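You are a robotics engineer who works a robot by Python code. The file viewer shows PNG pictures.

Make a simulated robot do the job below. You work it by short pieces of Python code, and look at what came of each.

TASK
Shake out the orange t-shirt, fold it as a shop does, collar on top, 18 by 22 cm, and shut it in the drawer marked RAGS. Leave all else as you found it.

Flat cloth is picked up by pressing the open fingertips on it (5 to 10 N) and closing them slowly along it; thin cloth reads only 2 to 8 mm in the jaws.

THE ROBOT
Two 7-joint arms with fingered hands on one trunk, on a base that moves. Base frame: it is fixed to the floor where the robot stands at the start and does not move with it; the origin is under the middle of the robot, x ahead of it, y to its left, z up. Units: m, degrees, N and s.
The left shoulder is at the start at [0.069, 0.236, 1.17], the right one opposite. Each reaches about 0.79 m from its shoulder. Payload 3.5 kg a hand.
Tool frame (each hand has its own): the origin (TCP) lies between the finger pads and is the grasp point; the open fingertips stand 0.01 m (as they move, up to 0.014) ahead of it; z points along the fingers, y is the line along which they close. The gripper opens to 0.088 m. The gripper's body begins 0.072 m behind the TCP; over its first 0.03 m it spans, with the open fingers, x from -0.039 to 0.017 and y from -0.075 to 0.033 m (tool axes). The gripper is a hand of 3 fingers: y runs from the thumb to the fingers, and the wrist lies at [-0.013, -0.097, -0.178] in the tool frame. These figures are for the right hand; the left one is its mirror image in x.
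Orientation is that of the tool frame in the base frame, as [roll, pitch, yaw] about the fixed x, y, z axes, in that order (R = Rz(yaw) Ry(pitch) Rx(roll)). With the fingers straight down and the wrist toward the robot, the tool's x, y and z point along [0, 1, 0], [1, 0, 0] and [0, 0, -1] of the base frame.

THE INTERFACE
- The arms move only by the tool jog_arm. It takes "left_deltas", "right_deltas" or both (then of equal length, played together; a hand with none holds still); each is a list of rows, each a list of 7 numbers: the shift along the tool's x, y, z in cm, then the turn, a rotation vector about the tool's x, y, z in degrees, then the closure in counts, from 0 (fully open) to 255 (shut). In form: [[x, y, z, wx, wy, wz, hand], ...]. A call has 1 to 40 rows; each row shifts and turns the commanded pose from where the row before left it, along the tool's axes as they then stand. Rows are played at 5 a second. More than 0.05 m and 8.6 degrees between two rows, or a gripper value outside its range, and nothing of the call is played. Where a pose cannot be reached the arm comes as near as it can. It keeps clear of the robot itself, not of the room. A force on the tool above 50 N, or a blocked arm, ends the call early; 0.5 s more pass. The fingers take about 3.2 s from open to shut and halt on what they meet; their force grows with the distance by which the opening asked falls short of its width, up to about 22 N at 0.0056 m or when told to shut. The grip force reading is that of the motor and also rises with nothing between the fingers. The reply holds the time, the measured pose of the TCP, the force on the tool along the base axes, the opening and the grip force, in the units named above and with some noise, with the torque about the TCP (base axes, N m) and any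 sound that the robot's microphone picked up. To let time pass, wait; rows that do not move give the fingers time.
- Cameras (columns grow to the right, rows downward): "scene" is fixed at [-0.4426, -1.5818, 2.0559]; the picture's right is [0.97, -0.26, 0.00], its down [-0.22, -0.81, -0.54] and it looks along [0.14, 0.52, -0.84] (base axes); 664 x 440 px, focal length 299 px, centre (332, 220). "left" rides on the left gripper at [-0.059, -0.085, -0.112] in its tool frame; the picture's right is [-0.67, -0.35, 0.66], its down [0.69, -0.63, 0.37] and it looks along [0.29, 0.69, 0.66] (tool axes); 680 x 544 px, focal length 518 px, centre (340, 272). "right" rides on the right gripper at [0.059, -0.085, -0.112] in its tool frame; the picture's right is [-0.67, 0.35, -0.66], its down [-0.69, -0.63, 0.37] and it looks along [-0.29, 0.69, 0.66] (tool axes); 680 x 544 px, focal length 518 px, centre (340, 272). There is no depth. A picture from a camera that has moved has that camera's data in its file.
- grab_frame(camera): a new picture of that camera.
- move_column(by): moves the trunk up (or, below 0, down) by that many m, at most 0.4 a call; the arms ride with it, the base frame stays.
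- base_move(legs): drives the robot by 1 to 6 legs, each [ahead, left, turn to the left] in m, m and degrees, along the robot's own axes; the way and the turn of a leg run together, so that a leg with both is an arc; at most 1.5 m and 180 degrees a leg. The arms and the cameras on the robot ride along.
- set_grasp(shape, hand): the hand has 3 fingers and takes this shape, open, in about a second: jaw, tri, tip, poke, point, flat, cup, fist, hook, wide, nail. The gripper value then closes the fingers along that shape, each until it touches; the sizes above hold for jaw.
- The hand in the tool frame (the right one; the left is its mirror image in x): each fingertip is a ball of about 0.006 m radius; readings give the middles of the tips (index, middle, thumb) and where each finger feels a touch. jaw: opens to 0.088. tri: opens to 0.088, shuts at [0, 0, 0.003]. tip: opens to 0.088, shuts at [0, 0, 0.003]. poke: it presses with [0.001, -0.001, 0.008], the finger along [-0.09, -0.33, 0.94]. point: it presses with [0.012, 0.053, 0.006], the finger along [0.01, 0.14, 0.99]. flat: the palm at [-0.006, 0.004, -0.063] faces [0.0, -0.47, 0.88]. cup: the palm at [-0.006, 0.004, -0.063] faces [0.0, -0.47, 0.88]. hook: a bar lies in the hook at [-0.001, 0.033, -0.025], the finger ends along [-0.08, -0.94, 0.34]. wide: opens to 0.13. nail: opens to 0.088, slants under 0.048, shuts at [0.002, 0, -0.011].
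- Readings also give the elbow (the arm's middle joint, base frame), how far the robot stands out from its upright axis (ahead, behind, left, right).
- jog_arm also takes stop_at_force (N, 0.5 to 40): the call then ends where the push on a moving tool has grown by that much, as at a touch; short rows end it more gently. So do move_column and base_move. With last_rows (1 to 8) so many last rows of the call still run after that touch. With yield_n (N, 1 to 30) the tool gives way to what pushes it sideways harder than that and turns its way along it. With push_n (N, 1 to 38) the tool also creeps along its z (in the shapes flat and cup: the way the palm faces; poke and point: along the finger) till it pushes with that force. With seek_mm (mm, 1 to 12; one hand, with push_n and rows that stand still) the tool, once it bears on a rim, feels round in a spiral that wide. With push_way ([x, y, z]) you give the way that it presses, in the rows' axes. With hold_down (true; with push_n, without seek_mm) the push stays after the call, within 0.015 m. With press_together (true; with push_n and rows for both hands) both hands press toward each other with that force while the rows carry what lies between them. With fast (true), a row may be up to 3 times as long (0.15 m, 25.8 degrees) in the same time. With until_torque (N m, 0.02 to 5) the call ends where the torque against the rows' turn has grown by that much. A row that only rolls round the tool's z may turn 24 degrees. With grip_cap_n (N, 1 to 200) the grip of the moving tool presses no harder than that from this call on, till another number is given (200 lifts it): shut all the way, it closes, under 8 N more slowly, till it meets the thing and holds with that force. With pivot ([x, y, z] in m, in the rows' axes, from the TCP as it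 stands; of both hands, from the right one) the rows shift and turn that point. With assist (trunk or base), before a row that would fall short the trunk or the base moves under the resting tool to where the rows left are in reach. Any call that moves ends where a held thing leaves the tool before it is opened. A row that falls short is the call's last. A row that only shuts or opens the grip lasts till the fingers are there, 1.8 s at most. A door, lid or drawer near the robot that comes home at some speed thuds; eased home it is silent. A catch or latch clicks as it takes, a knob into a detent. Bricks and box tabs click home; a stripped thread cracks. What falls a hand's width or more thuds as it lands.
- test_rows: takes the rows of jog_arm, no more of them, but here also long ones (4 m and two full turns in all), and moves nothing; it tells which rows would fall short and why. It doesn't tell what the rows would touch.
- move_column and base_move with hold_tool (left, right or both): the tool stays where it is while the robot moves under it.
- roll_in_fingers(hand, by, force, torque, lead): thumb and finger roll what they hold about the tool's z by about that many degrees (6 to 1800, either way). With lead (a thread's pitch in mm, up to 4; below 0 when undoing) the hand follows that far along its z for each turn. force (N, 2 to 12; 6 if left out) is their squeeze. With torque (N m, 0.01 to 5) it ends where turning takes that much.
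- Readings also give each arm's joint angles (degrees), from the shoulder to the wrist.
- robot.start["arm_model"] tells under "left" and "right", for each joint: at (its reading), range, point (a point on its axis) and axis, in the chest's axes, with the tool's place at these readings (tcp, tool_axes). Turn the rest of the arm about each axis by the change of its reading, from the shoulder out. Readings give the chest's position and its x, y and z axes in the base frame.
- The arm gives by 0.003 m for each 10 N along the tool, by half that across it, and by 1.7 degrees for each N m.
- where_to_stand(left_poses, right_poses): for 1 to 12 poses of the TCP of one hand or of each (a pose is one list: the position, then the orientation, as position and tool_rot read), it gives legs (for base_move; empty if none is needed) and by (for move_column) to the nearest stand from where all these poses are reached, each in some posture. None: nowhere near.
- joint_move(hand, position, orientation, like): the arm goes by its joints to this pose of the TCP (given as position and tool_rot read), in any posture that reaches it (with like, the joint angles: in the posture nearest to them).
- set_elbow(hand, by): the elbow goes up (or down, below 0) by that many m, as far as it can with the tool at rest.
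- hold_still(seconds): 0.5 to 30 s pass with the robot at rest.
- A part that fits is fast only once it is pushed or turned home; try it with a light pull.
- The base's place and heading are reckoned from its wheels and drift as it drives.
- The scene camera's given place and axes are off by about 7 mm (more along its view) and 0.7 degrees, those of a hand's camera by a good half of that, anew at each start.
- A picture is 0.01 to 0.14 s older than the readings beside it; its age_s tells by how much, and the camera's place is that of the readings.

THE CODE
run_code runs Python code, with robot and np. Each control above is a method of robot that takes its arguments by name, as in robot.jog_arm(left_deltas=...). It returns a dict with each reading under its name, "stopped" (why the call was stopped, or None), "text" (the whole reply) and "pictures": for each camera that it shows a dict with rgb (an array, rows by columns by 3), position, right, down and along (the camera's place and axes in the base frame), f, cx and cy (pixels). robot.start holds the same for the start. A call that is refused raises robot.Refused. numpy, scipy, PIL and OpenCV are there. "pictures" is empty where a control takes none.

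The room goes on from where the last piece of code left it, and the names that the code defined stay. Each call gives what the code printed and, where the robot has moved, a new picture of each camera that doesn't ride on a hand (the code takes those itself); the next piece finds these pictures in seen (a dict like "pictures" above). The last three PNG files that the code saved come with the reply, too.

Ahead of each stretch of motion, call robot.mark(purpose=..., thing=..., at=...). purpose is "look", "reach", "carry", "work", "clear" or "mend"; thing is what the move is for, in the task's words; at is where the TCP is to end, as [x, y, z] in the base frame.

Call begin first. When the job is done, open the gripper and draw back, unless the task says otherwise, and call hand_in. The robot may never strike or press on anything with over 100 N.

Request:
begin()

```text
The code runs in /workdir/runs/start0.
clock: 0.0
left_position: [0.5607, 0.0195, 1.132]
left_tool_rot: [-179.9, -0.2, 90.1]
left_wrist_force: [0.0, 0.0, 0.0]
left_ft_torque: [0.0, 0.0, 0.0]
left_gripper_width: 0.0875
left_gripper_force: 0.1
left_shape: jaw
left_fingertips: [[-0.0051, 0.0487, 0.0023], [0.0086, 0.0499, 0.0028], [0.0002, -0.0501, 0.0009]]
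left_joint angles: [78.7, -15.2, 9.9, 87.9, 47.1, -159.5, 80.4]
left_elbow: [0.316, 0.092, 1.071]
right_position: [0.4533, -0.3308, 0.9392]
right_tool_rot: [180.0, 0.0, 90.0]
right_wrist_force: [0.0, 0.0, 0.0]
right_ft_torque: [0.0, 0.0, 0.0]
right_gripper_width: 0.0875
right_gripper_force: 0.1
right_shape: jaw
right_fingertips: [[0.0051, 0.0494, 0.0017], [-0.009, 0.0496, 0.0033], [0.0007, -0.0499, 0.0008]]
right_joint angles: [29.5, 85.9, -27.6, 126.7, 74.4, -73.8, 76.0]
right_elbow: [0.138, -0.531, 1.141]
trunk travel left (down, up): [-0.238, 0.216]
robot x, y, heading: [-0.0022, 0.0014, 0.2]
stands out: [0.62, 0.23, 0.32, 0.6]
chest position: [0.0111, -0.0021, 1.1615]
chest axes: [[0.9918, 0.0002, -0.1276], [0.0, 1.0, 0.0018], [0.1276, -0.0018, 0.9918]]
at 0 s; pictures: scene
```

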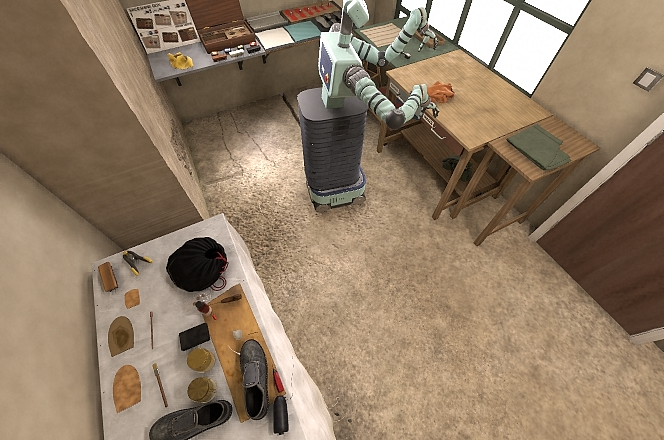

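```python
from PIL import Image
import json
def save(p,name,scale=1,crop=None):
    im=Image.fromarray(np.asarray(p['rgb'] if isinstance(p,dict) else p).astype(np.uint8))
    if crop: im=im.crop(crop)
    if scale!=1: im=im.resize((int(im.width*scale),int(im.height*scale)),Image.LANCZOS)
    im.save(name)
print(robot.start.keys())
print(robot.start['arm_model'])
L=robot.grab_frame(camera='left'); R=robot.grab_frame(camera='right')
print(L.keys()); print(L['text'])
pl=L['pictures']['left']; pr=R['pictures']['right']
ps=robot.start['pictures']['scene']
for p in (pl,pr,ps): print({k:v for k,v in p.items() if k!='rgb'})
save(pl,'l.png',1.5); save(pr,'r.png',1.5); save(ps,'s.png',4,(340,0,620,250))
```

```text
dict_keys(['stopped', 'text', 'clock', 'left_position', 'left_tool_rot', 'left_wrist_force', 'left_ft_torque', 'left_gripper_width', 'left_gripper_force', 'left_shape', 'left_fingertips', 'left_joint angles', 'left_elbow', 'right_position', 'right_tool_rot', 'right_wrist_force', 'right_ft_torque', 'right_gripper_width', 'right_gripper_force', 'right_shape', 'right_fingertips', 'right_joint angles', 'right_elbow', 'trunk travel left (down, up)', 'robot x, y, heading', 'stands out', 'chest position', 'chest axes', 'pictures', 'arm_model'])
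{'left': {'at': [78.72, -15.17, 9.87, 87.87, 47.09, -159.53, 80.36], 'range': [[-66.0, 170.0], [-23.0, 147.0], [-147.0, 147.0], [2.0, 144.0], [-164.0, 164.0], [-164.0, 164.0], [-172.0, 172.0]], 'point': [[0.0365, 0.1751, 0.0006], [0.056, 0.2378, 0.0158], [0.1309, 0.1959, -0.0124], [0.3138, 0.0942, -0.051], [0.3658, 0.0666, 0.0248], [0.4262, 0.036, 0.207], [0.4647, 0.0361, 0.1677]], 'axis': [[0.0006, -0.9559, -0.2938], [0.1929, -0.2882, 0.938], [-0.8292, 0.4632, 0.3128], [-0.4838, -0.8751, 0.0134], [-0.3106, 0.1574, -0.9374], [-0.9595, -0.1469, -0.2403], [-0.7, -0.0013, 0.7142]], 'slides': [False, False, False, False, False, False, False], 'tcp': [0.5453, 0.0236, 0.0432], 'tool_axes': [[-0.0019, 1.0, -0.0001], [0.9916, 0.0019, 0.1292], [0.1292, 0.0002, -0.9916]]}, 'right': {'at': [29.47, 85.89, -27.59, 126.72, 74.39, -73.82, 75.98], 'range': [[-66.0, 170.0], [-23.0, 147.0], [-147.0, 147.0], [2.0, 144.0], [-164.0, 164.0], [-164.0, 164.0], [-172.0, 172.0]], 'point': [[0.0364, -0.1709, 0.0012], [0.0462, -0.2375, 0.0038], [0.0623, -0.3264, 0.0016], [0.1284, -0.5286, -0.0033], [0.2119, -0.4814, -0.0016], [0.3445, -0.3393, 0.0029], [0.383, -0.3395, -0.0363]], 'axis': [[-0.0011, -0.9548, 0.2972], [-0.8693, -0.146, -0.4722], [0.1785, -0.9836, -0.0245], [-0.0059, -0.026, 0.9996], [0.682, 0.731, 0.0231], [0.9497, -0.2091, 0.2333], [0.7011, -0.0034, -0.7131]], 'slides': [False, False, False, False, False, False, False], 'tcp': [0.4638, -0.3274, -0.1608], 'tool_axes': [[0.0004, 1.0, -0.0044], [0.9914, 0.0002, 0.1308], [0.1308, -0.0044, -0.9914]]}}
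dict_keys(['stopped', 'text', 'taken', 'pictures'])
taken
{'position': array([ 0.4764, -0.0404,  1.2442]), 'right': array([-0.3476, -0.6677, -0.6584]), 'down': array([-0.6315,  0.6857, -0.362 ]), 'along': array([ 0.6932,  0.29  , -0.6599]), 'f': 517.7, 'cx': 340.0, 'cy': 272.0, 'age_s': 0.05}
{'position': array([ 0.368 , -0.2713,  1.0517]), 'right': array([ 0.3489, -0.6696,  0.6557]), 'down': array([-0.6287, -0.6861, -0.3661]), 'along': array([ 0.695 , -0.2845, -0.6603]), 'f': 517.7, 'cx': 340.0, 'cy': 272.0, 'age_s': 0.04}
{'position': array([-0.4426, -1.5818,  2.0559]), 'right': array([ 0.9657, -0.2598,  0.    ]), 'down': array([-0.2186, -0.8125, -0.5404]), 'along': array([ 0.1404,  0.5219, -0.8414]), 'f': 298.9, 'cx': 332.0, 'cy': 220.0, 'age_s': 0.075}
at 0 s; pictures: l.png, r.png, s.png
```

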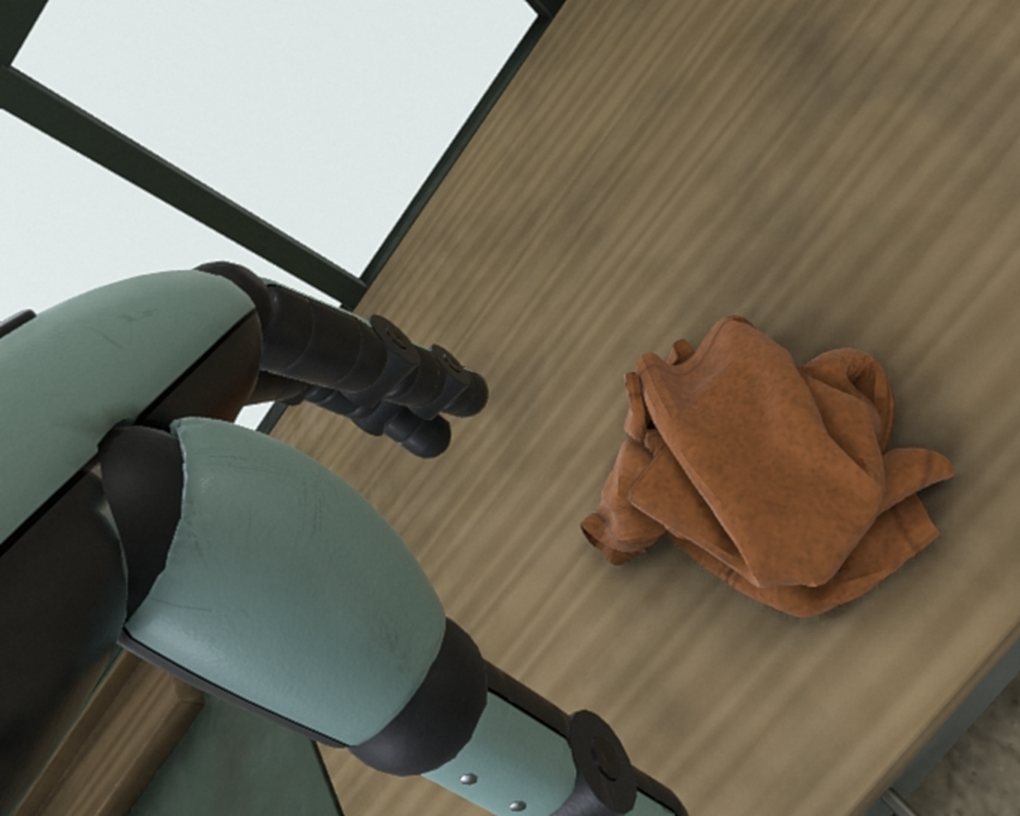

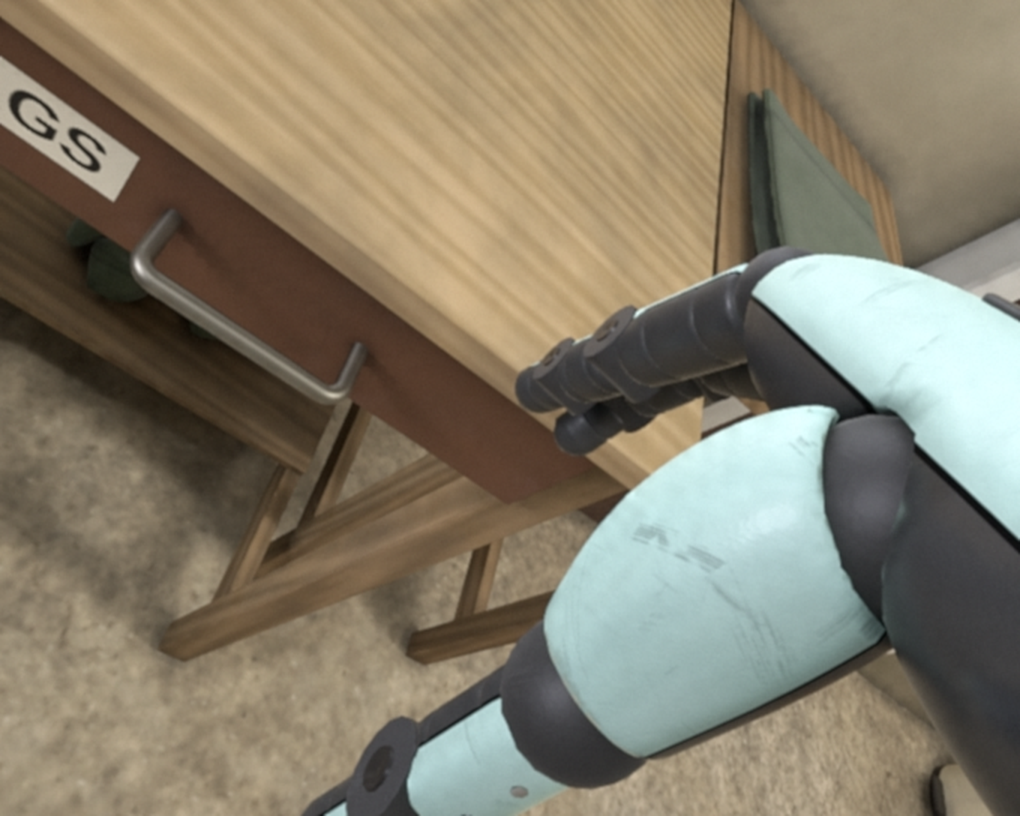

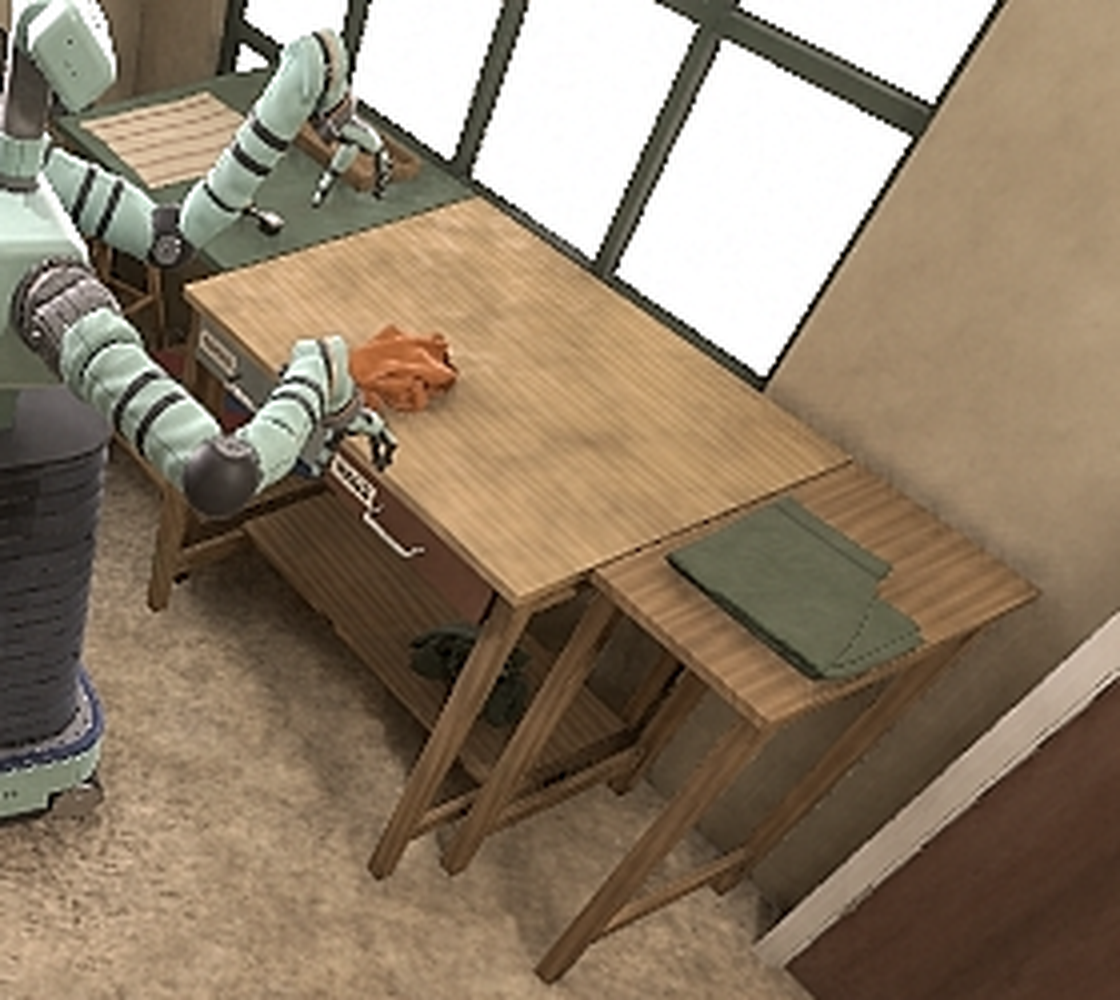

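```python
from scipy.spatial.transform import Rotation as Rot
import cv2
def ray(p,u,v):
    d=np.array(p['along'])+np.array(p['right'])*(u-p['cx'])/p['f']+np.array(p['down'])*(v-p['cy'])/p['f']
    return np.array(p['position'],float),d/np.linalg.norm(d)
def onz(p,u,v,z):
    o,d=ray(p,u,v); return o+d*(z-o[2])/d[2]
def onx(p,u,v,x):
    o,d=ray(p,u,v); return o+d*(x-o[0])/d[0]
def proj(p,X):
    X=np.array(X,float)-np.array(p['position']); z=X@np.array(p['along'])
    return np.array([p['cx']+p['f']*(X@np.array(p['right']))/z, p['cy']+p['f']*(X@np.array(p['down']))/z]).T
def tri(*obs):
    A=np.zeros((3,3));b=np.zeros(3);rs=[]
    for p,u,v in obs:
        o,d=ray(p,u,v);M=np.eye(3)-np.outer(d,d);A+=M;b+=M@o;rs.append((o,M))
    X=np.linalg.solve(A,b)
    return X.round(4),[round(float(np.linalg.norm(M@(X-o))),4) for o,M in rs]
S=lambda u,v:(ps,340+u/4,v/4)
print('handle L',tri(S(368,516),(pr,140/1.5,265/1.5)))
print('handle R',tri(S(411,553),(pr,335/1.5,397/1.5)))
print('handle R foot',tri(S(422,550),(pr,360/1.5,348/1.5)))
print('leg',tri(S(380,878),(pr,180/1.5,658/1.5)), onz(*S(380,878),0),onz(pr,180/1.5,658/1.5,0))
print('drawer br',tri(S(475,630),(pr,510/1.5,502/1.5)))
for z in (0.72,0.75,0.78,0.8,0.82):
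    print(z,[onz(*S(u,v),z)[:2].round(3) for u,v in [(184,287),(515,601),(852,461),(478,197)]])
    print('  R edge',[onz(pr,u/1.5,v/1.5,z)[:2].round(3) for u,v in [(30,0),(520,365),(733,0),(714,270)]])
    print('  L edge',[onz(pl,u/1.5,v/1.5,z)[:2].round(3) for u,v in [(1020,615),(850,816),(565,0),(365,290),(315,745),(343,816)]])
# several frames of the scene averaged
fr=[robot.grab_frame(camera='scene')['pictures']['scene']['rgb'].astype(float) for i in range(8)]
save(np.mean(fr,0),'s.png',10,(375,65,475,165))
```

```text
handle L (array([ 0.6245, -0.2074,  0.6923]), [0.0005, 0.0005])
handle R (array([ 0.6384, -0.3245,  0.7084]), [0.0024, 0.0024])
handle R foot (array([ 0.6686, -0.3175,  0.7075]), [0.0046, 0.0046])
leg (array([ 0.7293, -0.5012, -0.0368]), [0.0066, 0.0066]) [ 0.71571216 -0.52086524  0.        ] [ 0.71066767 -0.49106317  0.        ]
drawer br (array([ 0.6991, -0.4703,  0.6673]), [0.0049, 0.0049])
0.72 [array([0.544, 0.464]), array([ 0.74 , -0.475]), array([ 1.465, -0.323]), array([1.256, 0.613])]
  R edge [array([ 0.676, -0.085]), array([ 0.754, -0.405]), array([ 1.703, -0.409]), array([ 1.072, -0.537])]
  L edge [array([ 0.607, -0.025]), array([0.573, 0.124]), array([ 1.492, -0.16 ]), array([1.405, 0.297]), array([0.884, 0.567]), array([0.799, 0.547])]
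0.75 [array([0.521, 0.418]), array([ 0.713, -0.5  ]), array([ 1.422, -0.351]), array([1.218, 0.564])]
  R edge [array([ 0.648, -0.102]), array([ 0.719, -0.393]), array([ 1.582, -0.397]), array([ 1.009, -0.513])]
  L edge [array([ 0.6  , -0.026]), array([0.567, 0.115]), array([ 1.434, -0.153]), array([1.352, 0.278]), array([0.86 , 0.532]), array([0.781, 0.513])]
0.78 [array([0.499, 0.372]), array([ 0.687, -0.525]), array([ 1.379, -0.379]), array([1.179, 0.515])]
  R edge [array([ 0.62 , -0.119]), array([ 0.684, -0.381]), array([ 1.461, -0.384]), array([ 0.945, -0.489])]
  L edge [array([ 0.592, -0.027]), array([0.562, 0.106]), array([ 1.376, -0.146]), array([1.299, 0.259]), array([0.837, 0.498]), array([0.762, 0.48 ])]
0.8 [array([0.485, 0.341]), array([ 0.669, -0.541]), array([ 1.351, -0.398]), array([1.154, 0.482])]
  R edge [array([ 0.601, -0.13 ]), array([ 0.661, -0.373]), array([ 1.381, -0.376]), array([ 0.903, -0.473])]
  L edge [array([ 0.587, -0.028]), array([0.558, 0.099]), array([ 1.337, -0.142]), array([1.264, 0.246]), array([0.822, 0.474]), array([0.75 , 0.457])]
0.82 [array([0.47 , 0.311]), array([ 0.652, -0.558]), array([ 1.322, -0.417]), array([1.129, 0.449])]
  R edge [array([ 0.583, -0.141]), array([ 0.637, -0.365]), array([ 1.301, -0.368]), array([ 0.86 , -0.457])]
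  L edge [array([ 0.582, -0.028]), array([0.554, 0.093]), array([ 1.298, -0.137]), array([1.228, 0.233]), array([0.806, 0.451]), array([0.738, 0.435])]
at 0 s; pictures: s.png
```

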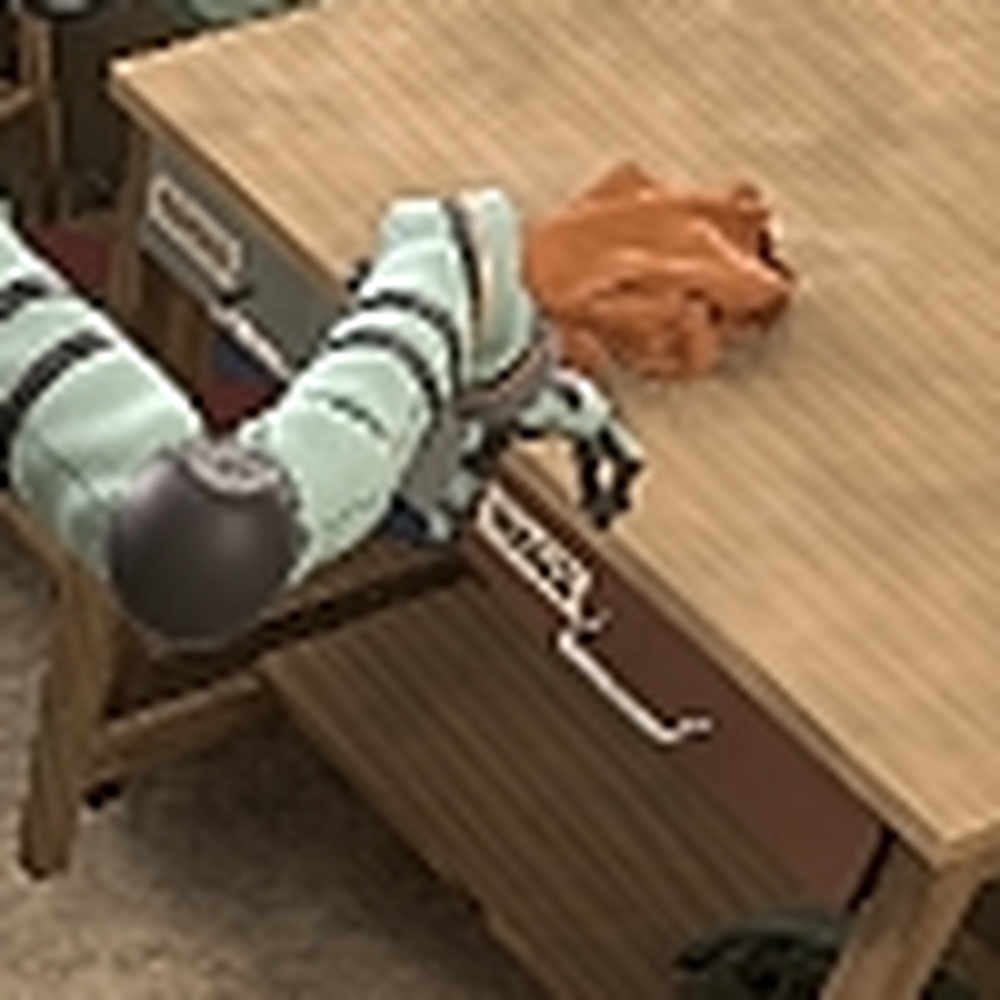

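```python
def grab(cam,n=6):
    ps_=[robot.grab_frame(camera=cam)['pictures'][cam] for i in range(n)]
    p=dict(ps_[-1]); p['rgb']=np.mean([q['rgb'].astype(float) for q in ps_],0); return p
pl0=grab('left',10); pr0=grab('right',6); ps0=grab('scene',10)
def enh(a,g=1.5):
    return np.clip(np.asarray(a,float)*g,0,255)
save(enh(pl0['rgb']),'l.png',4,(375,195,650,425))
def topview(p,z,xr,yr,res=0.001,grid=0.05,frame=None,g=1.0):
    # picture up = +x, picture left = +y  (frame: (origin,heading) for table coords)
    xs=np.arange(xr[1],xr[0],-res); ys=np.arange(yr[1],yr[0],-res)
    Y,X=np.meshgrid(ys,xs); P=np.stack([X,Y,np.full_like(X,z)],-1).reshape(-1,3)
    if frame is not None: P=frame(P)
    uv=proj(p,P).reshape(X.shape+(2,)).astype(np.float32)
    zz=((P-np.array(p['position']))@np.array(p['along'])).reshape(X.shape)
    im=cv2.remap(enh(p['rgb'],g).astype(np.uint8),uv[...,0],uv[...,1],cv2.INTER_CUBIC)
    im[zz<=0]=0
    im=np.ascontiguousarray(im)
    if grid:
        ov=im.copy()
        for x in np.arange(np.ceil(xr[0]/grid)*grid,xr[1],grid):
            r=int(round((xr[1]-x)/res)); cv2.line(ov,(0,r),(im.shape[1],r),(0,255,255),1)
        for y in np.arange(np.ceil(yr[0]/grid)*grid,yr[1],grid):
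            c=int(round((yr[1]-y)/res)); cv2.line(ov,(c,0),(c,im.shape[0]),(0,255,255),1)
        im=cv2.addWeighted(ov,0.3,im,0.7,0)
        for x in np.arange(np.ceil(xr[0]/grid)*grid,xr[1],grid):
            r=int(round((xr[1]-x)/res)); cv2.putText(im,'%.2f'%x,(2,r-2),0,0.45,(255,255,255),1,cv2.LINE_AA)
        for y in np.arange(np.ceil(yr[0]/grid)*grid,yr[1],grid):
            c=int(round((yr[1]-y)/res)); cv2.putText(im,'%.2f'%y,(c+2,12),0,0.45,(255,255,255),1,cv2.LINE_AA)
    return im
a=topview(pl0,0.81,(0.55,0.92),(-0.15,0.22),0.0005,g=1.4); b=topview(ps0,0.81,(0.55,0.92),(-0.15,0.22),0.0005)
save(np.hstack([a,b]),'t.png')
```

```text
at 0 s; pictures: l.png, t.png
```

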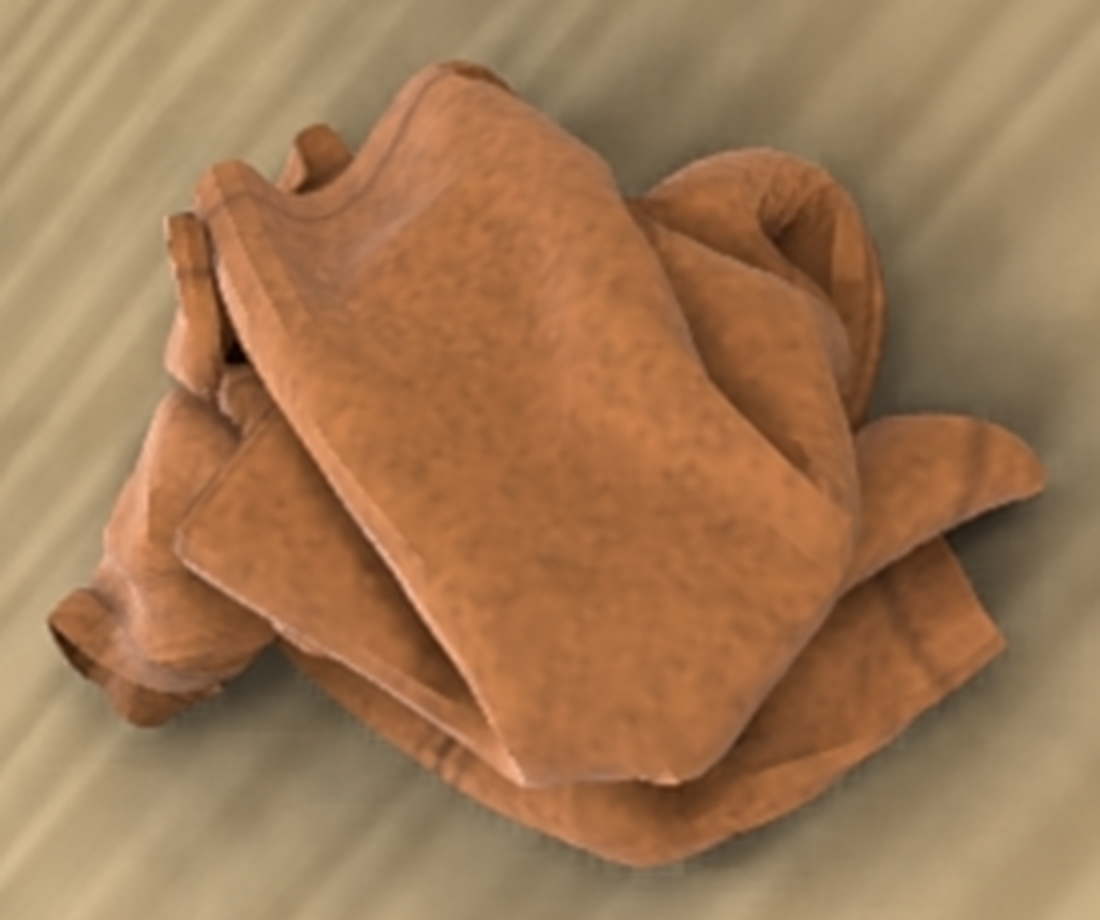

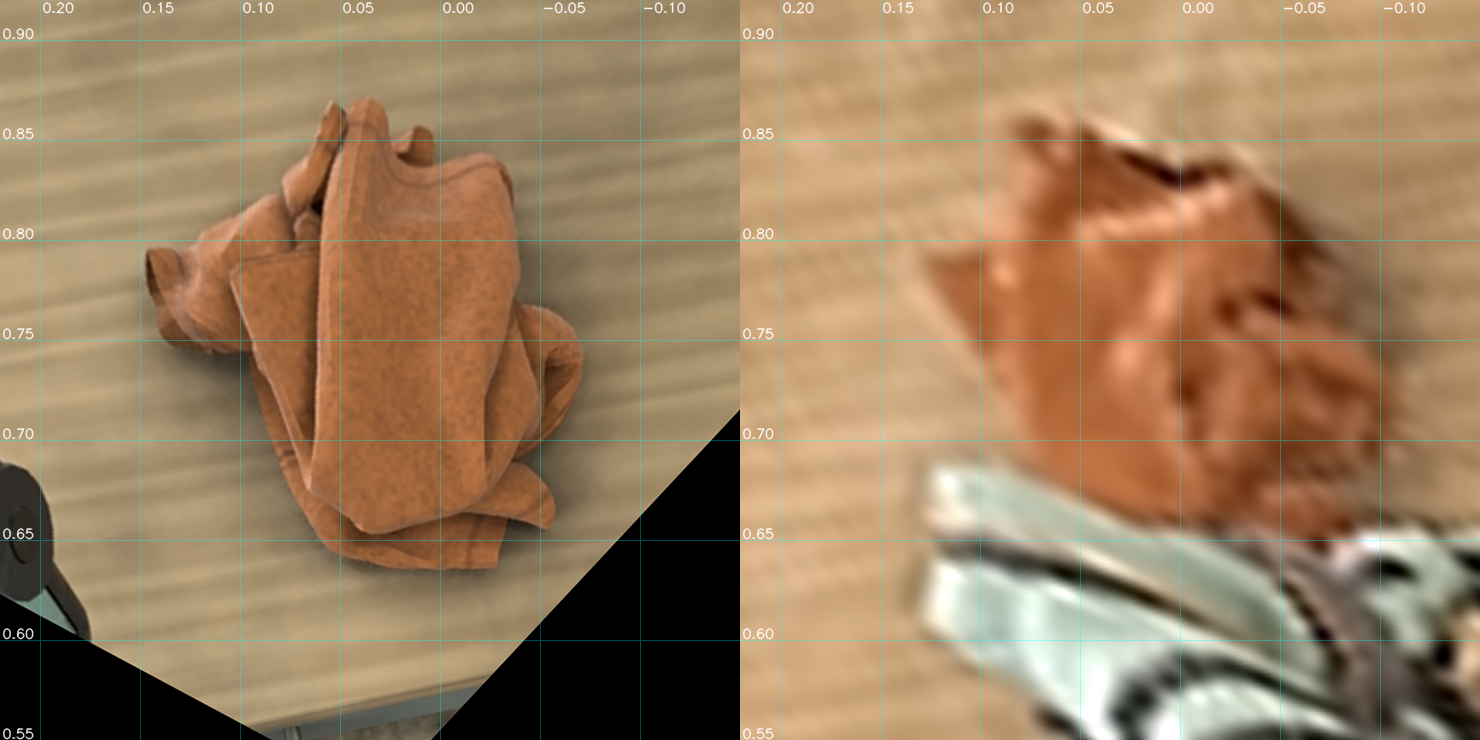

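```python
from scipy.interpolate import PchipInterpolator, CubicSpline
from scipy.spatial.transform import RotationSpline, Slerp
ST=dict(robot.start)
def upd(r):
    for k,v in r.items():
        if k not in('pictures',): ST[k]=v
    return r
GR={'left':0,'right':0}
R0=np.array([[0,1,0],[1,0,0],[0,0,-1]],float).T
TH=12.0; TO=np.array([0.585,-0.09,0.0]); ZT=0.787
def Rz(a): return Rot.from_euler('z',a,degrees=True).as_matrix()
def Ry(a): return Rot.from_euler('y',a,degrees=True).as_matrix()
def Rx(a): return Rot.from_euler('x',a,degrees=True).as_matrix()
def W(P):   # table coords (u depth, v left, z absolute) -> base frame
    return np.asarray(P,float)@Rz(TH).T+TO
def T(P): return (np.asarray(P,float)-TO)@Rz(TH)
def ori(yaw=0,tilt=0,roll=0,th=None):
    # yaw: heading of thumb->fingers line in table frame; tilt>0: fingers point ahead along it; roll>0: fingers point to its left
    return Rz((TH if th is None else th)+yaw)@Ry(-tilt)@Rx(roll)@R0
def pose(h): return np.array(ST[h+'_position'],float),Rot.from_euler('xyz',ST[h+'_tool_rot'],degrees=True).as_matrix()
def rpy(R): return Rot.from_matrix(R).as_euler('xyz',degrees=True).round(2).tolist()
def torows(p0,Ra,P,Rs,G):
    rows=[];p=p0;R=Ra
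    for q,Q,g in zip(P,Rs,G):
        d=R.T@(q-p)*100; w=Rot.from_matrix(R.T@Q).as_rotvec(degrees=True)
        rows.append([round(float(x),4) for x in (*d,*w)]+[int(round(np.clip(g,0,255)))]); p=q;R=Q
    return rows
def plan(wps,vmax=0.04,wmax=7.0,n=None,ease=True,start=None):
    # wps: {hand:[(pos,R or None,grip or None),...]}, same count for both hands; flowing path through them
    hs=list(wps); K=len(wps[hs[0]]); D={}
    for h in hs:
        p,R=(start[h][:2] if start else pose(h)); P=[p];Rs=[R];G=[start[h][2] if start else GR[h]]
        for w in wps[h]:
            P.append(P[-1] if w[0] is None else np.array(w[0],float)); Rs.append(Rs[-1] if len(w)<2 or w[1] is None else w[1]); G.append(G[-1] if len(w)<3 or w[2] is None else w[2])
        D[h]=(np.array(P),Rot.from_matrix(np.array(Rs)),np.array(G,float))
    seg=np.full(K,0.3)
    for h in hs:
        P,Rs,G=D[h]
        seg=np.maximum(seg,np.linalg.norm(np.diff(P,axis=0),axis=1)/vmax)
        seg=np.maximum(seg,np.degrees((Rs[:-1].inv()*Rs[1:]).magnitude())/wmax)
        seg=np.maximum(seg,np.abs(np.diff(G))/18)
    t=np.r_[0,np.cumsum(seg)]
    N=n or max(1,int(np.ceil(t[-1]*(1.2 if ease else 1))))
    while True:
        s=np.arange(1,N+1)/N
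        if ease and N>3:
            a=min(0.3,2.5/N); f=np.where(s<a,s*s/(2*a),np.where(s>1-a,1-a-(1-s)**2/(2*a),s-a/2))/(1-a)
        else: f=s
        tt=np.clip(f*t[-1],0,t[-1]); out={};ok=True
        for h in hs:
            P,Rs,G=D[h]
            PP=PchipInterpolator(t,T(P))(tt); PP=W(PP); RR=Slerp(t,Rs)(tt).as_matrix(); GG=np.interp(tt,t,G)
            rows=torows(P[0],Rs[0].as_matrix(),PP,RR,GG); A=np.array(rows)
            if np.linalg.norm(A[:,:3],axis=1).max()>4.9 or np.linalg.norm(A[:,3:6],axis=1).max()>8.4: ok=False
            out[h+'_deltas']=rows
        if ok: return out
        N+=1
def show(r=None):
    for h in('left','right'):
        p,R=pose(h)
        print(h,'T',T(p).round(4),'rot',ST[h+'_tool_rot'],'F',ST[h+'_wrist_force'],'w',ST[h+'_gripper_width'],'gf',ST[h+'_gripper_force'],'elbowT',T(ST[h+'_elbow']).round(3),'q',ST[h+'_joint angles'])
    print('clock',ST['clock'],'stopped',ST.get('stopped'),'base',ST['robot x, y, heading'],'chest',ST['chest position'],ST['trunk travel left (down, up)'])
    if r is not None:
        for l in r['text'].split('\n'):
            if not any(l.startswith(k+':') for k in robot.start.keys()): print('  >',l)
def play(rows,quiet=False,**kw):
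    n=len(next(iter(rows.values()))); r=None
    for i in range(0,n,40):
        part={k:v[i:i+40] for k,v in rows.items()}
        r=upd(robot.jog_arm(**part,**kw))
        for k,v in part.items(): GR[k.split('_')[0]]=v[-1][6]
        if r['stopped']: break
    if not quiet: show(r)
    return r
def test(rows):
    n=len(next(iter(rows.values())))
    if n>40: print('rows',n,'(first 40 tested)')
    r=robot.test_rows(**{k:v[:40] for k,v in rows.items()}); print(n,'rows:',r['text']); return r
rows=plan({'left':[([0.41,0.19,1.12],ori(-10,th=0))],'right':[([0.41,-0.11,1.10],ori(20,th=0))]})
r=test(rows); print(r.keys())
```

```text
9 rows: left hand would fall short: row 2, 3, 4, 5, 6, 7, 8, 9 (row 2: the arm would meet the robot's body; short by 0.02 m and 1.0 degrees; another posture of the arm reaches the last pose; with assist the robot looks for a place from which the rows are in reach)
left fingertips at the last pose, as now bent (base frame): [[0.456, 0.178, 1.119], [0.459, 0.191, 1.118], [0.359, 0.2, 1.12]]
right fingertips at the last pose, as now bent (base frame): [[0.453, -0.087, 1.099], [0.459, -0.1, 1.098], [0.362, -0.126, 1.1]]
dict_keys(['stopped', 'text', 'left hand would fall short', 'left fingertips at the last pose, as now bent (base frame)', 'right fingertips at the last pose, as now bent (base frame)', 'pictures'])
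at 0 s; pictures: scene
```

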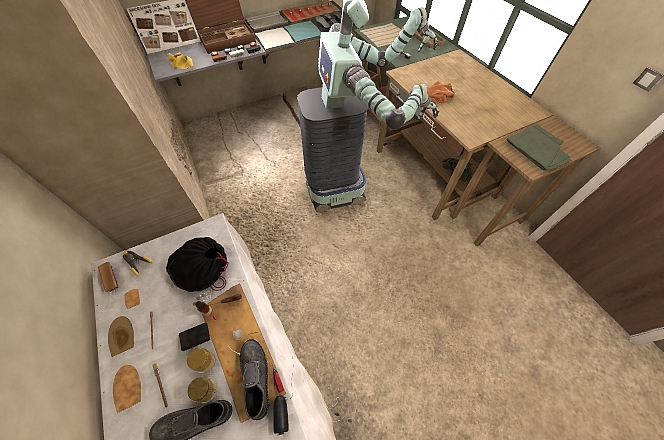

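```python
from scipy.optimize import least_squares
AM=robot.start['arm_model']
def fk_chest(h,q):
    m=AM[h]; R=np.eye(3); t=np.zeros(3); pts=[]
    for i in range(7):
        a=np.array(m['axis'][i]); a=a/np.linalg.norm(a); c=np.array(m['point'][i])
        pts.append(R@c+t)
        Ri=Rot.from_rotvec(a*np.radians(q[i]-m['at'][i])).as_matrix()
        t=R@(c-Ri@c)+t; R=R@Ri
    return R@np.array(m['tcp'])+t, R@np.array(m['tool_axes']).T, np.array(pts)
def chest(): return np.array(ST['chest position']),np.array(ST['chest axes']).T
def fk(h,q,ch=None):
    c,C=ch or chest(); p,R,pts=fk_chest(h,q); return C@p+c,C@R,pts@C.T+c
for h in('left','right'):
    p,R,pts=fk(h,ST[h+'_joint angles']); print(p.round(3),pose(h)[0],rpy(R)); print(pts.round(3))
p,R,pts=fk('left',ST['right_joint angles']); print(p.round(3),rpy(R),pts[3].round(3))
def ik(h,p,R,q0,ch=None,wq=0.0003):
    lo,hi=np.array(AM[h]['range']).T
    def f(q):
        a,A,_=fk(h,q,ch); return np.r_[(a-p)*10,Rot.from_matrix(A.T@R).as_rotvec()*2,(q-q0)*wq]
    s=least_squares(f,np.clip(q0,lo+1.1,hi-1.1),bounds=(lo+1,hi-1)); a,A,pts=fk(h,s.x,ch)
    return s.x.round(1),round(float(np.linalg.norm(a-p)),4),round(float(np.degrees(Rot.from_matrix(A.T@R).magnitude())),1),pts[3].round(3)
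q0=np.array(ST['right_joint angles'])
for P in ([0.41,0.19,1.12],[0.45,0.19,1.1],[0.45,0.22,1.05],[0.5,0.1,0.85],[0.65,0.1,0.8],[0.5,0.15,1.3]):
    for y in (-10,-35): print(P,y,ik('left',np.array(P),ori(y,th=0),q0))
print(ik('right',np.array([0.41,-0.11,1.10]),ori(20,th=0),q0))
```

```text
[0.557 0.021 1.135] [0.5607 0.0195 1.132 ] [179.92, -0.01, 90.12]
[[0.047 0.173 1.158]
 [0.069 0.236 1.17 ]
 [0.139 0.194 1.133]
 [0.316 0.092 1.071]
 [0.377 0.064 1.139]
 [0.46  0.034 1.312]
 [0.493 0.034 1.268]]
[ 0.451 -0.329  0.942] [ 0.4533 -0.3308  0.9392] [179.8, 0.12, 89.98]
[[ 0.047 -0.173  1.158]
 [ 0.057 -0.24   1.159]
 [ 0.073 -0.328  1.155]
 [ 0.138 -0.531  1.141]
 [ 0.221 -0.483  1.132]
 [ 0.353 -0.341  1.12 ]
 [ 0.386 -0.342  1.076]]
[0.451 0.329 0.942] [179.8, -0.14, 90.01] [0.138 0.531 1.141]
[0.41, 0.19, 1.12] -10 (array([  79.4,   79.2,  -39.5,  134.8,  114.3, -107. ,   98.7]), 0.0, 0.0, array([0.235, 0.484, 1.22 ]))
[0.41, 0.19, 1.12] -35 (array([ 67.2,  79.5, -27.5, 129.9, 118.3, -94.3,  61.6]), 0.0, 0.0, array([0.221, 0.496, 1.191]))
[0.45, 0.19, 1.1] -10 (array([  75.4,   74. ,  -40.5,  128.2,  106.9, -105.7,   93.4]), 0.0, 0.0, array([0.253, 0.474, 1.195]))
[0.45, 0.19, 1.1] -35 (array([ 65.9,  73.8, -30.3, 123.1, 112.5, -94.1,  56.8]), 0.0, 0.0, array([0.241, 0.484, 1.169]))
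[0.45, 0.22, 1.05] -10 (array([ 61.2,  77. , -35.8, 130.7,  97.3, -97.9,  86.3]), 0.0, 0.0, array([0.224, 0.496, 1.163]))
[0.45, 0.22, 1.05] -35 (array([ 52.9,  76.8, -26.7, 124.7, 105.8, -85.6,  48.2]), 0.0, 0.0, array([0.209, 0.503, 1.145]))
[0.5, 0.1, 0.85] -10 (array([ 48.8,  39.8, -50.7, 109.8,  55.3, -94.2,  85.5]), 0.0, 0.0, array([0.272, 0.381, 0.996]))
[0.5, 0.1, 0.85] -35 (array([ 49.1,  45. , -49.7, 107.1,  64.2, -74.2,  50. ]), 0.0, 0.0, array([0.267, 0.404, 1.012]))
[0.65, 0.1, 0.8] -10 (array([ 61.9,  25.1, -51.7,  60.5,  52.5, -63.4,  55.1]), 0.0, 0.0, array([0.324, 0.293, 1.017]))
[0.65, 0.1, 0.8] -35 (array([ 61.5,  25. , -45.7,  53.8,  72.1, -56.5,  10.5]), 0.0001, 0.0, array([0.324, 0.294, 1.018]))
[0.5, 0.15, 1.3] -10 (array([ 111.7,   60.8,  -50. ,   91.1,  129.5, -124.4,   89.6]), 0.0, 0.0, array([0.297, 0.385, 1.31 ]))
[0.5, 0.15, 1.3] -35 (array([ 104.3,   59.1,  -39.1,   86.6,  133.4, -120.3,   61.6]), 0.0, 0.0, array([0.308, 0.388, 1.282]))
(array([  85.4,   64.6,  -47.9,  133.2,  108.3, -107.1,  100.8]), 0.0, 0.0, array([ 0.296, -0.432,  1.207]))
at 0 s; pictures: none, as the robot has not moved
```

```python
CAMT={'left':dict(pos=[-0.059,-0.085,-0.112]),'right':dict(pos=[0.059,-0.085,-0.112])}
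for h,p in(('left',pl0),('right',pr0)):
    a,A=pose(h); CAMT[h]={k:A.T@(np.array(p[k])-(a if k=='position' else 0)) for k in('position','right','down','along')}
def camat(h,p,R):
    c={k:R@v for k,v in CAMT[h].items()}; c['position']=c['position']+p; c.update(f=517.7,cx=340.,cy=272.); return c
MASK=np.zeros((544,680),np.uint8)
cv2.fillPoly(MASK,[(np.array([(0,310),(200,262),(245,262),(275,282),(395,315),(495,385),(450,460),(400,455),(330,415),(285,412),(275,425),(370,485),(448,610),(492,655),(600,705),(695,816),(0,816)])/1.5).astype(np.int32)],1)
MASKS={'left':MASK,'right':MASK[:,::-1].copy()}
def vis(h,p,R,X):
    c=camat(h,np.array(p),R); uv=proj(c,np.atleast_2d(X)); out=[]
    for u,v in uv:
        out.append((int(u),int(v),bool(0<=u<680 and 0<=v<544 and not MASKS[h][int(v),int(u)])))
    return out
pL=np.array([0.46,0.25,1.06]); RL=ori(-35,th=0); pR=np.array([0.43,-0.12,1.07]); RR=ori(25,th=0)
print(vis('right',pR,RR,[[0.62,-0.06,0.72],[0.64,-0.18,0.72],[0.75,0.03,0.8]]))
heap=np.array([[0.526+a,0.083+b,0.8] for a in(-0.11,0.11) for b in(-0.1,0.1)])
print(vis('left',pL,RL,heap)); print(vis('right',pR,RR,heap))
ql=ik('left',pL,RL,q0); print(ql)
rows=plan({'right':[(pR,RR)]}); test(rows)
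```

```text
[(195, 321, True), (262, 417, True), (287, 185, True)]
[(803, 89, False), (733, 387, False), (497, 120, True), (430, 316, True)]
[(-40, 335, False), (-177, 55, False), (228, 248, True), (133, 63, True)]
(array([ 49.8,  79.1, -22.3, 120.4, 110. , -85.4,  41.1]), 0.0, 0.0, array([0.195, 0.51 , 1.149]))
8 rows: every row is in reach
right fingertips at the last pose, as now bent (base frame): [[0.471, -0.093, 1.07], [0.478, -0.106, 1.069], [0.383, -0.14, 1.071]]
at 0 s; pictures: scene
```

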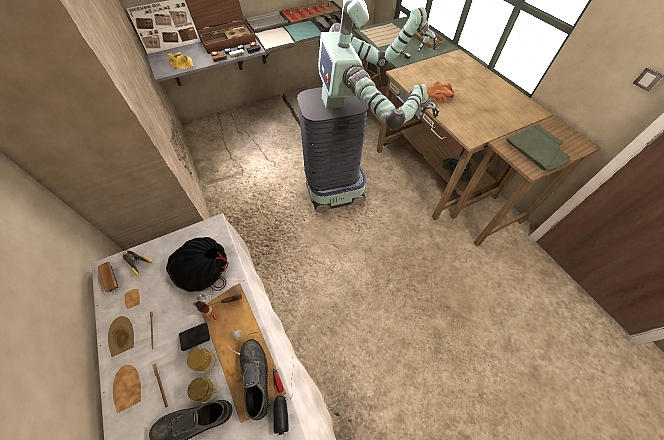

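```python
pL=np.array([0.45,0.19,1.11]); RL=ori(-42,th=0); pR=np.array([0.43,-0.10,1.11]); RR=ori(35,th=0)
print(vis('right',pR,RR,[[0.62,-0.04,0.72],[0.64,-0.18,0.72],[0.75,0.03,0.8]]))
print(vis('left',pL,RL,heap)); print(vis('right',pR,RR,heap))
ql=ik('left',pL,RL,q0); print(ql)
robot.mark(purpose='reach',thing='orange t-shirt',at=pL.tolist())
r=upd(robot.joint_move(hand='left',position=pL.tolist(),orientation=rpy(RL),like=ql[0].tolist())); show(r)
robot.mark(purpose='reach',thing='orange t-shirt',at=pR.tolist())
r=play(plan({'right':[(pR,RR)]}))
pl1=grab('left'); pr1=grab('right')
save(enh(pl1['rgb'],1.3),'l.png',1.5); save(pr1,'r.png',1.5)
```

```text
[(197, 358, True), (253, 479, True), (307, 257, True)]
[(728, 203, False), (704, 483, False), (466, 221, True), (423, 413, True)]
[(-14, 368, False), (-76, 116, False), (242, 312, True), (182, 136, True)]
(array([ 65.7,  72.8, -28. , 120.2, 117.5, -94.7,  48. ]), 0.0, 0.0, array([0.244, 0.482, 1.166]))
left T [-0.0737  0.3013  1.1101] rot [-179.8, 0.0, 48.2] F [0.8, -0.6, -0.1] w 0.0875 gf 0.2 elbowT [-0.218  0.634  1.175] q [67.2, 74.4, -29.9, 120.7, 117.8, -92.8, 47.9]
right T [-0.1789 -0.2073  0.9397] rot [180.0, 0.0, 90.0] F [-0.7, -1.7, 0.9] w 0.0878 gf 0.0 elbowT [-0.529 -0.338  1.141] q [29.4, 85.9, -27.5, 126.5, 74.5, -73.6, 75.7]
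clock 3.2 stopped None base [-0.0022, 0.0014, 0.2] chest [0.0106, -0.0004, 1.1616] [-0.238, 0.216]
left T [-0.0739  0.3025  1.1105] rot [-179.9, 0.0, 48.2] F [0.5, -0.5, 0.1] w 0.0875 gf 0.1 elbowT [-0.218  0.634  1.176] q [67.4, 74.7, -29.8, 120.9, 118.1, -92.9, 48.0]
right T [-0.1547  0.0229  1.1105] rot [-180.0, 0.3, 124.8] F [-1.8, -1.5, 2.1] w 0.0878 gf 0.0 elbowT [-0.346 -0.271  1.184] q [80.6, 61.2, -40.4, 126.6, 110.3, -103.1, 78.5]
clock 6.2 stopped None base [-0.0022, 0.0014, 0.2] chest [0.0113, 0.0003, 1.1607] [-0.238, 0.216]
  > right joints allow a turn about the tool's z of: [110.0, -90.0]
at 6 s; pictures: scene, l.png, r.png
```

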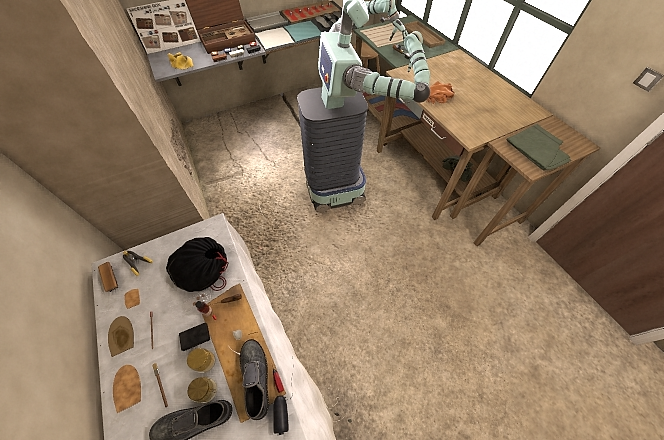

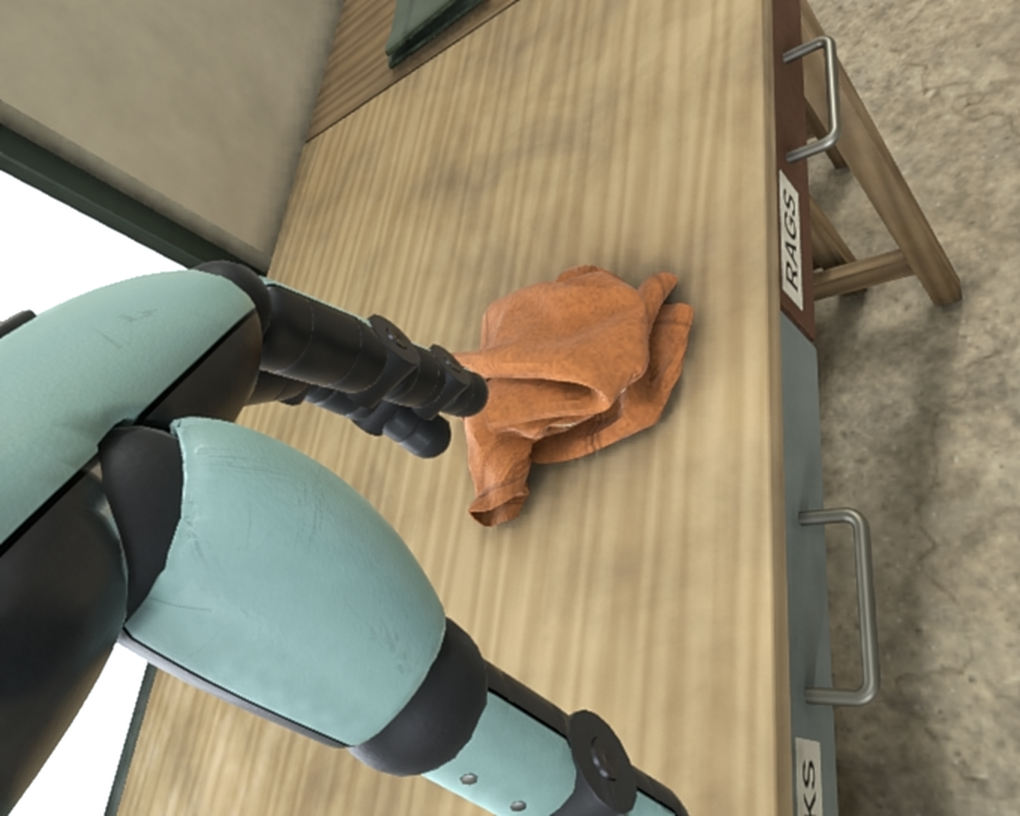

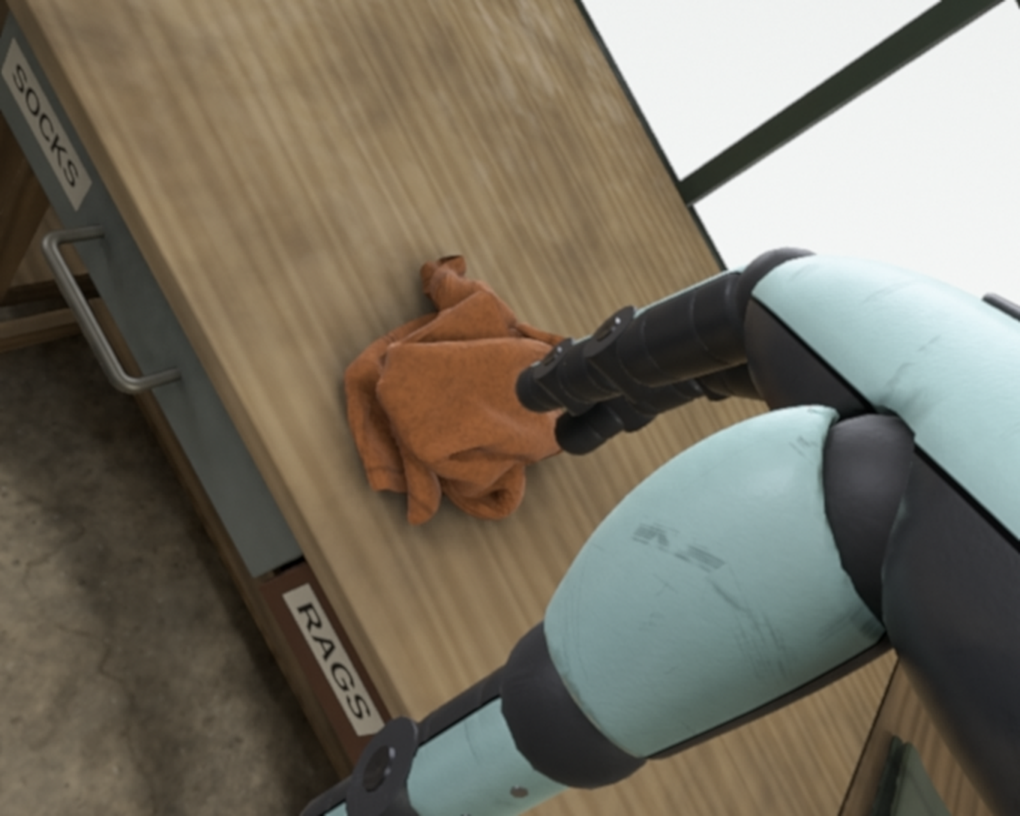

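```python
save(enh(pl1['rgb']),'l.png',5,(285,165,475,360)); save(enh(pr1['rgb']),'r.png',5,(215,160,405,360))
A=lambda u,v:(pl1,u/1.5,v/1.5); B=lambda u,v:(pr1,u/1.5,v/1.5); C=lambda u,v:(pr0,u/1.5,v/1.5); D=lambda u,v:(pl0,u/1.5,v/1.5)
def tt(*o): X,e=tri(*o); return T(X).round(4),e
print('label top-left',tt(A(781,288),B(310,584)))
print('label bot-left',tt(A(803,310),B(283,594)))
print('label top-right',tt(A(779,169),B(384,725),C(139,156)))
print('label bot-right',tt(A(799,191),B(360,738),C(113,200)))
print('rags handle L foot',tt(A(788,157),C(174,217)))
print('rags handle R foot',tt(A(785,57),C(360,348)))
print('rags handle L',tt(A(833,141),C(141,266)))
print('rags handle R',tt(A(829,42),C(335,397)))
print('socks handle R foot',tt(A(801,518),B(178,374)))
print('socks handle L foot',tt(A(809,695),B(102,231)))
print('drawer gap bottom',tt(A(816,345),B(256,578)))
print('flap corner',tt(A(692,306),B(375,490),D(938,533)))
print('horn tip',tt(A(676,278),B(415,524),D(954,472)))
print('tube',tt(A(470,511),B(462,256),D(582,527)))
for z in (0.775,0.785,0.795):
    print(z,'front A',[T(onz(*A(u,v),z))[:2].round(3) for u,v in [(763,0),(768,400),(775,816)]],'B',[T(onz(*B(u,v),z))[:2].round(3) for u,v in [(38,0),(400,675)]])
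    print('   right side A',[T(onz(*A(u,v),z))[:2].round(3) for u,v in [(305,142),(520,0)]],'B',[T(onz(*B(u,v),z))[:2].round(3) for u,v in [(895,660),(838,816)]],'C',[T(onz(*C(u,v),z))[:2].round(3) for u,v in [(733,0),(714,270)]])
    print('   back A',[T(onz(*A(u,v),z))[:2].round(3) for u,v in [(305,142),(267,275),(155,675),(118,816)]],'B',[T(onz(*B(u,v),z))[:2].round(3) for u,v in [(575,0),(720,268)]])
```

```text
label top-left (array([0.03  , 0.0063, 0.7384]), [0.003, 0.003])
label bot-left (array([0.0279, 0.0078, 0.7034]), [0.0028, 0.0028])
label top-right (array([ 0.0245, -0.0979,  0.7468]), [0.0038, 0.0041, 0.0014])
label bot-right (array([ 0.0223, -0.1002,  0.7132]), [0.0041, 0.0057, 0.0035])
rags handle L foot (array([ 0.0266, -0.1235,  0.7272]), [0.0025, 0.0025])
rags handle R foot (array([ 0.0278, -0.2368,  0.7253]), [0.0018, 0.0018])
rags handle L (array([-0.0082, -0.1249,  0.7245]), [0.0018, 0.0018])
rags handle R (array([-0.0077, -0.2362,  0.7208]), [0.0007, 0.0007])
socks handle R foot (array([0.0276, 0.1788, 0.7218]), [0.0029, 0.0029])
socks handle L foot (array([0.026 , 0.2911, 0.7248]), [0.0021, 0.0021])
drawer gap bottom (array([0.0285, 0.0265, 0.6787]), [0.0027, 0.0027])
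flap corner (array([0.066 , 0.0459, 0.8045]), [0.0032, 0.0045, 0.0043])
horn tip (array([0.083 , 0.0134, 0.7999]), [0.0025, 0.0048, 0.0051])
tube (array([0.2428, 0.1807, 0.8216]), [0.0021, 0.0041, 0.004])
0.775 front A [array([ 0.027, -0.257]), array([0.028, 0.112]), array([0.029, 0.357])] B [array([0.034, 0.435]), array([ 0.031, -0.072])]
   right side A [array([ 0.782, -0.491]), array([ 0.329, -0.478])] B [array([ 0.679, -0.471]), array([ 0.397, -0.472])] C [array([ 0.815, -0.476]), array([ 0.279, -0.471])]
   back A [array([ 0.782, -0.491]), array([ 0.786, -0.244]), array([0.789, 0.314]), array([0.783, 0.463])] B [array([0.79 , 0.506]), array([0.785, 0.081])]
0.785 front A [array([ 0.022, -0.244]), array([0.024, 0.117]), array([0.024, 0.357])] B [array([0.028, 0.426]), array([ 0.025, -0.07 ])]
   right side A [array([ 0.76 , -0.472]), array([ 0.318, -0.46 ])] B [array([ 0.658, -0.459]), array([ 0.383, -0.461])] C [array([ 0.777, -0.464]), array([ 0.26 , -0.459])]
   back A [array([ 0.76 , -0.472]), array([ 0.764, -0.231]), array([0.767, 0.314]), array([0.762, 0.46 ])] B [array([0.767, 0.496]), array([0.762, 0.08 ])]
0.795 front A [array([ 0.018, -0.231]), array([0.02 , 0.122]), array([0.02 , 0.356])] B [array([0.021, 0.417]), array([ 0.018, -0.067])]
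   right side A [array([ 0.739, -0.454]), array([ 0.307, -0.442])] B [array([ 0.637, -0.448]), array([ 0.368, -0.449])] C [array([ 0.738, -0.451]), array([ 0.241, -0.446])]
   back A [array([ 0.739, -0.454]), array([ 0.743, -0.218]), array([0.746, 0.315]), array([0.741, 0.457])] B [array([0.743, 0.486]), array([0.739, 0.079])]
at 6 s; pictures: l.png, r.png
```

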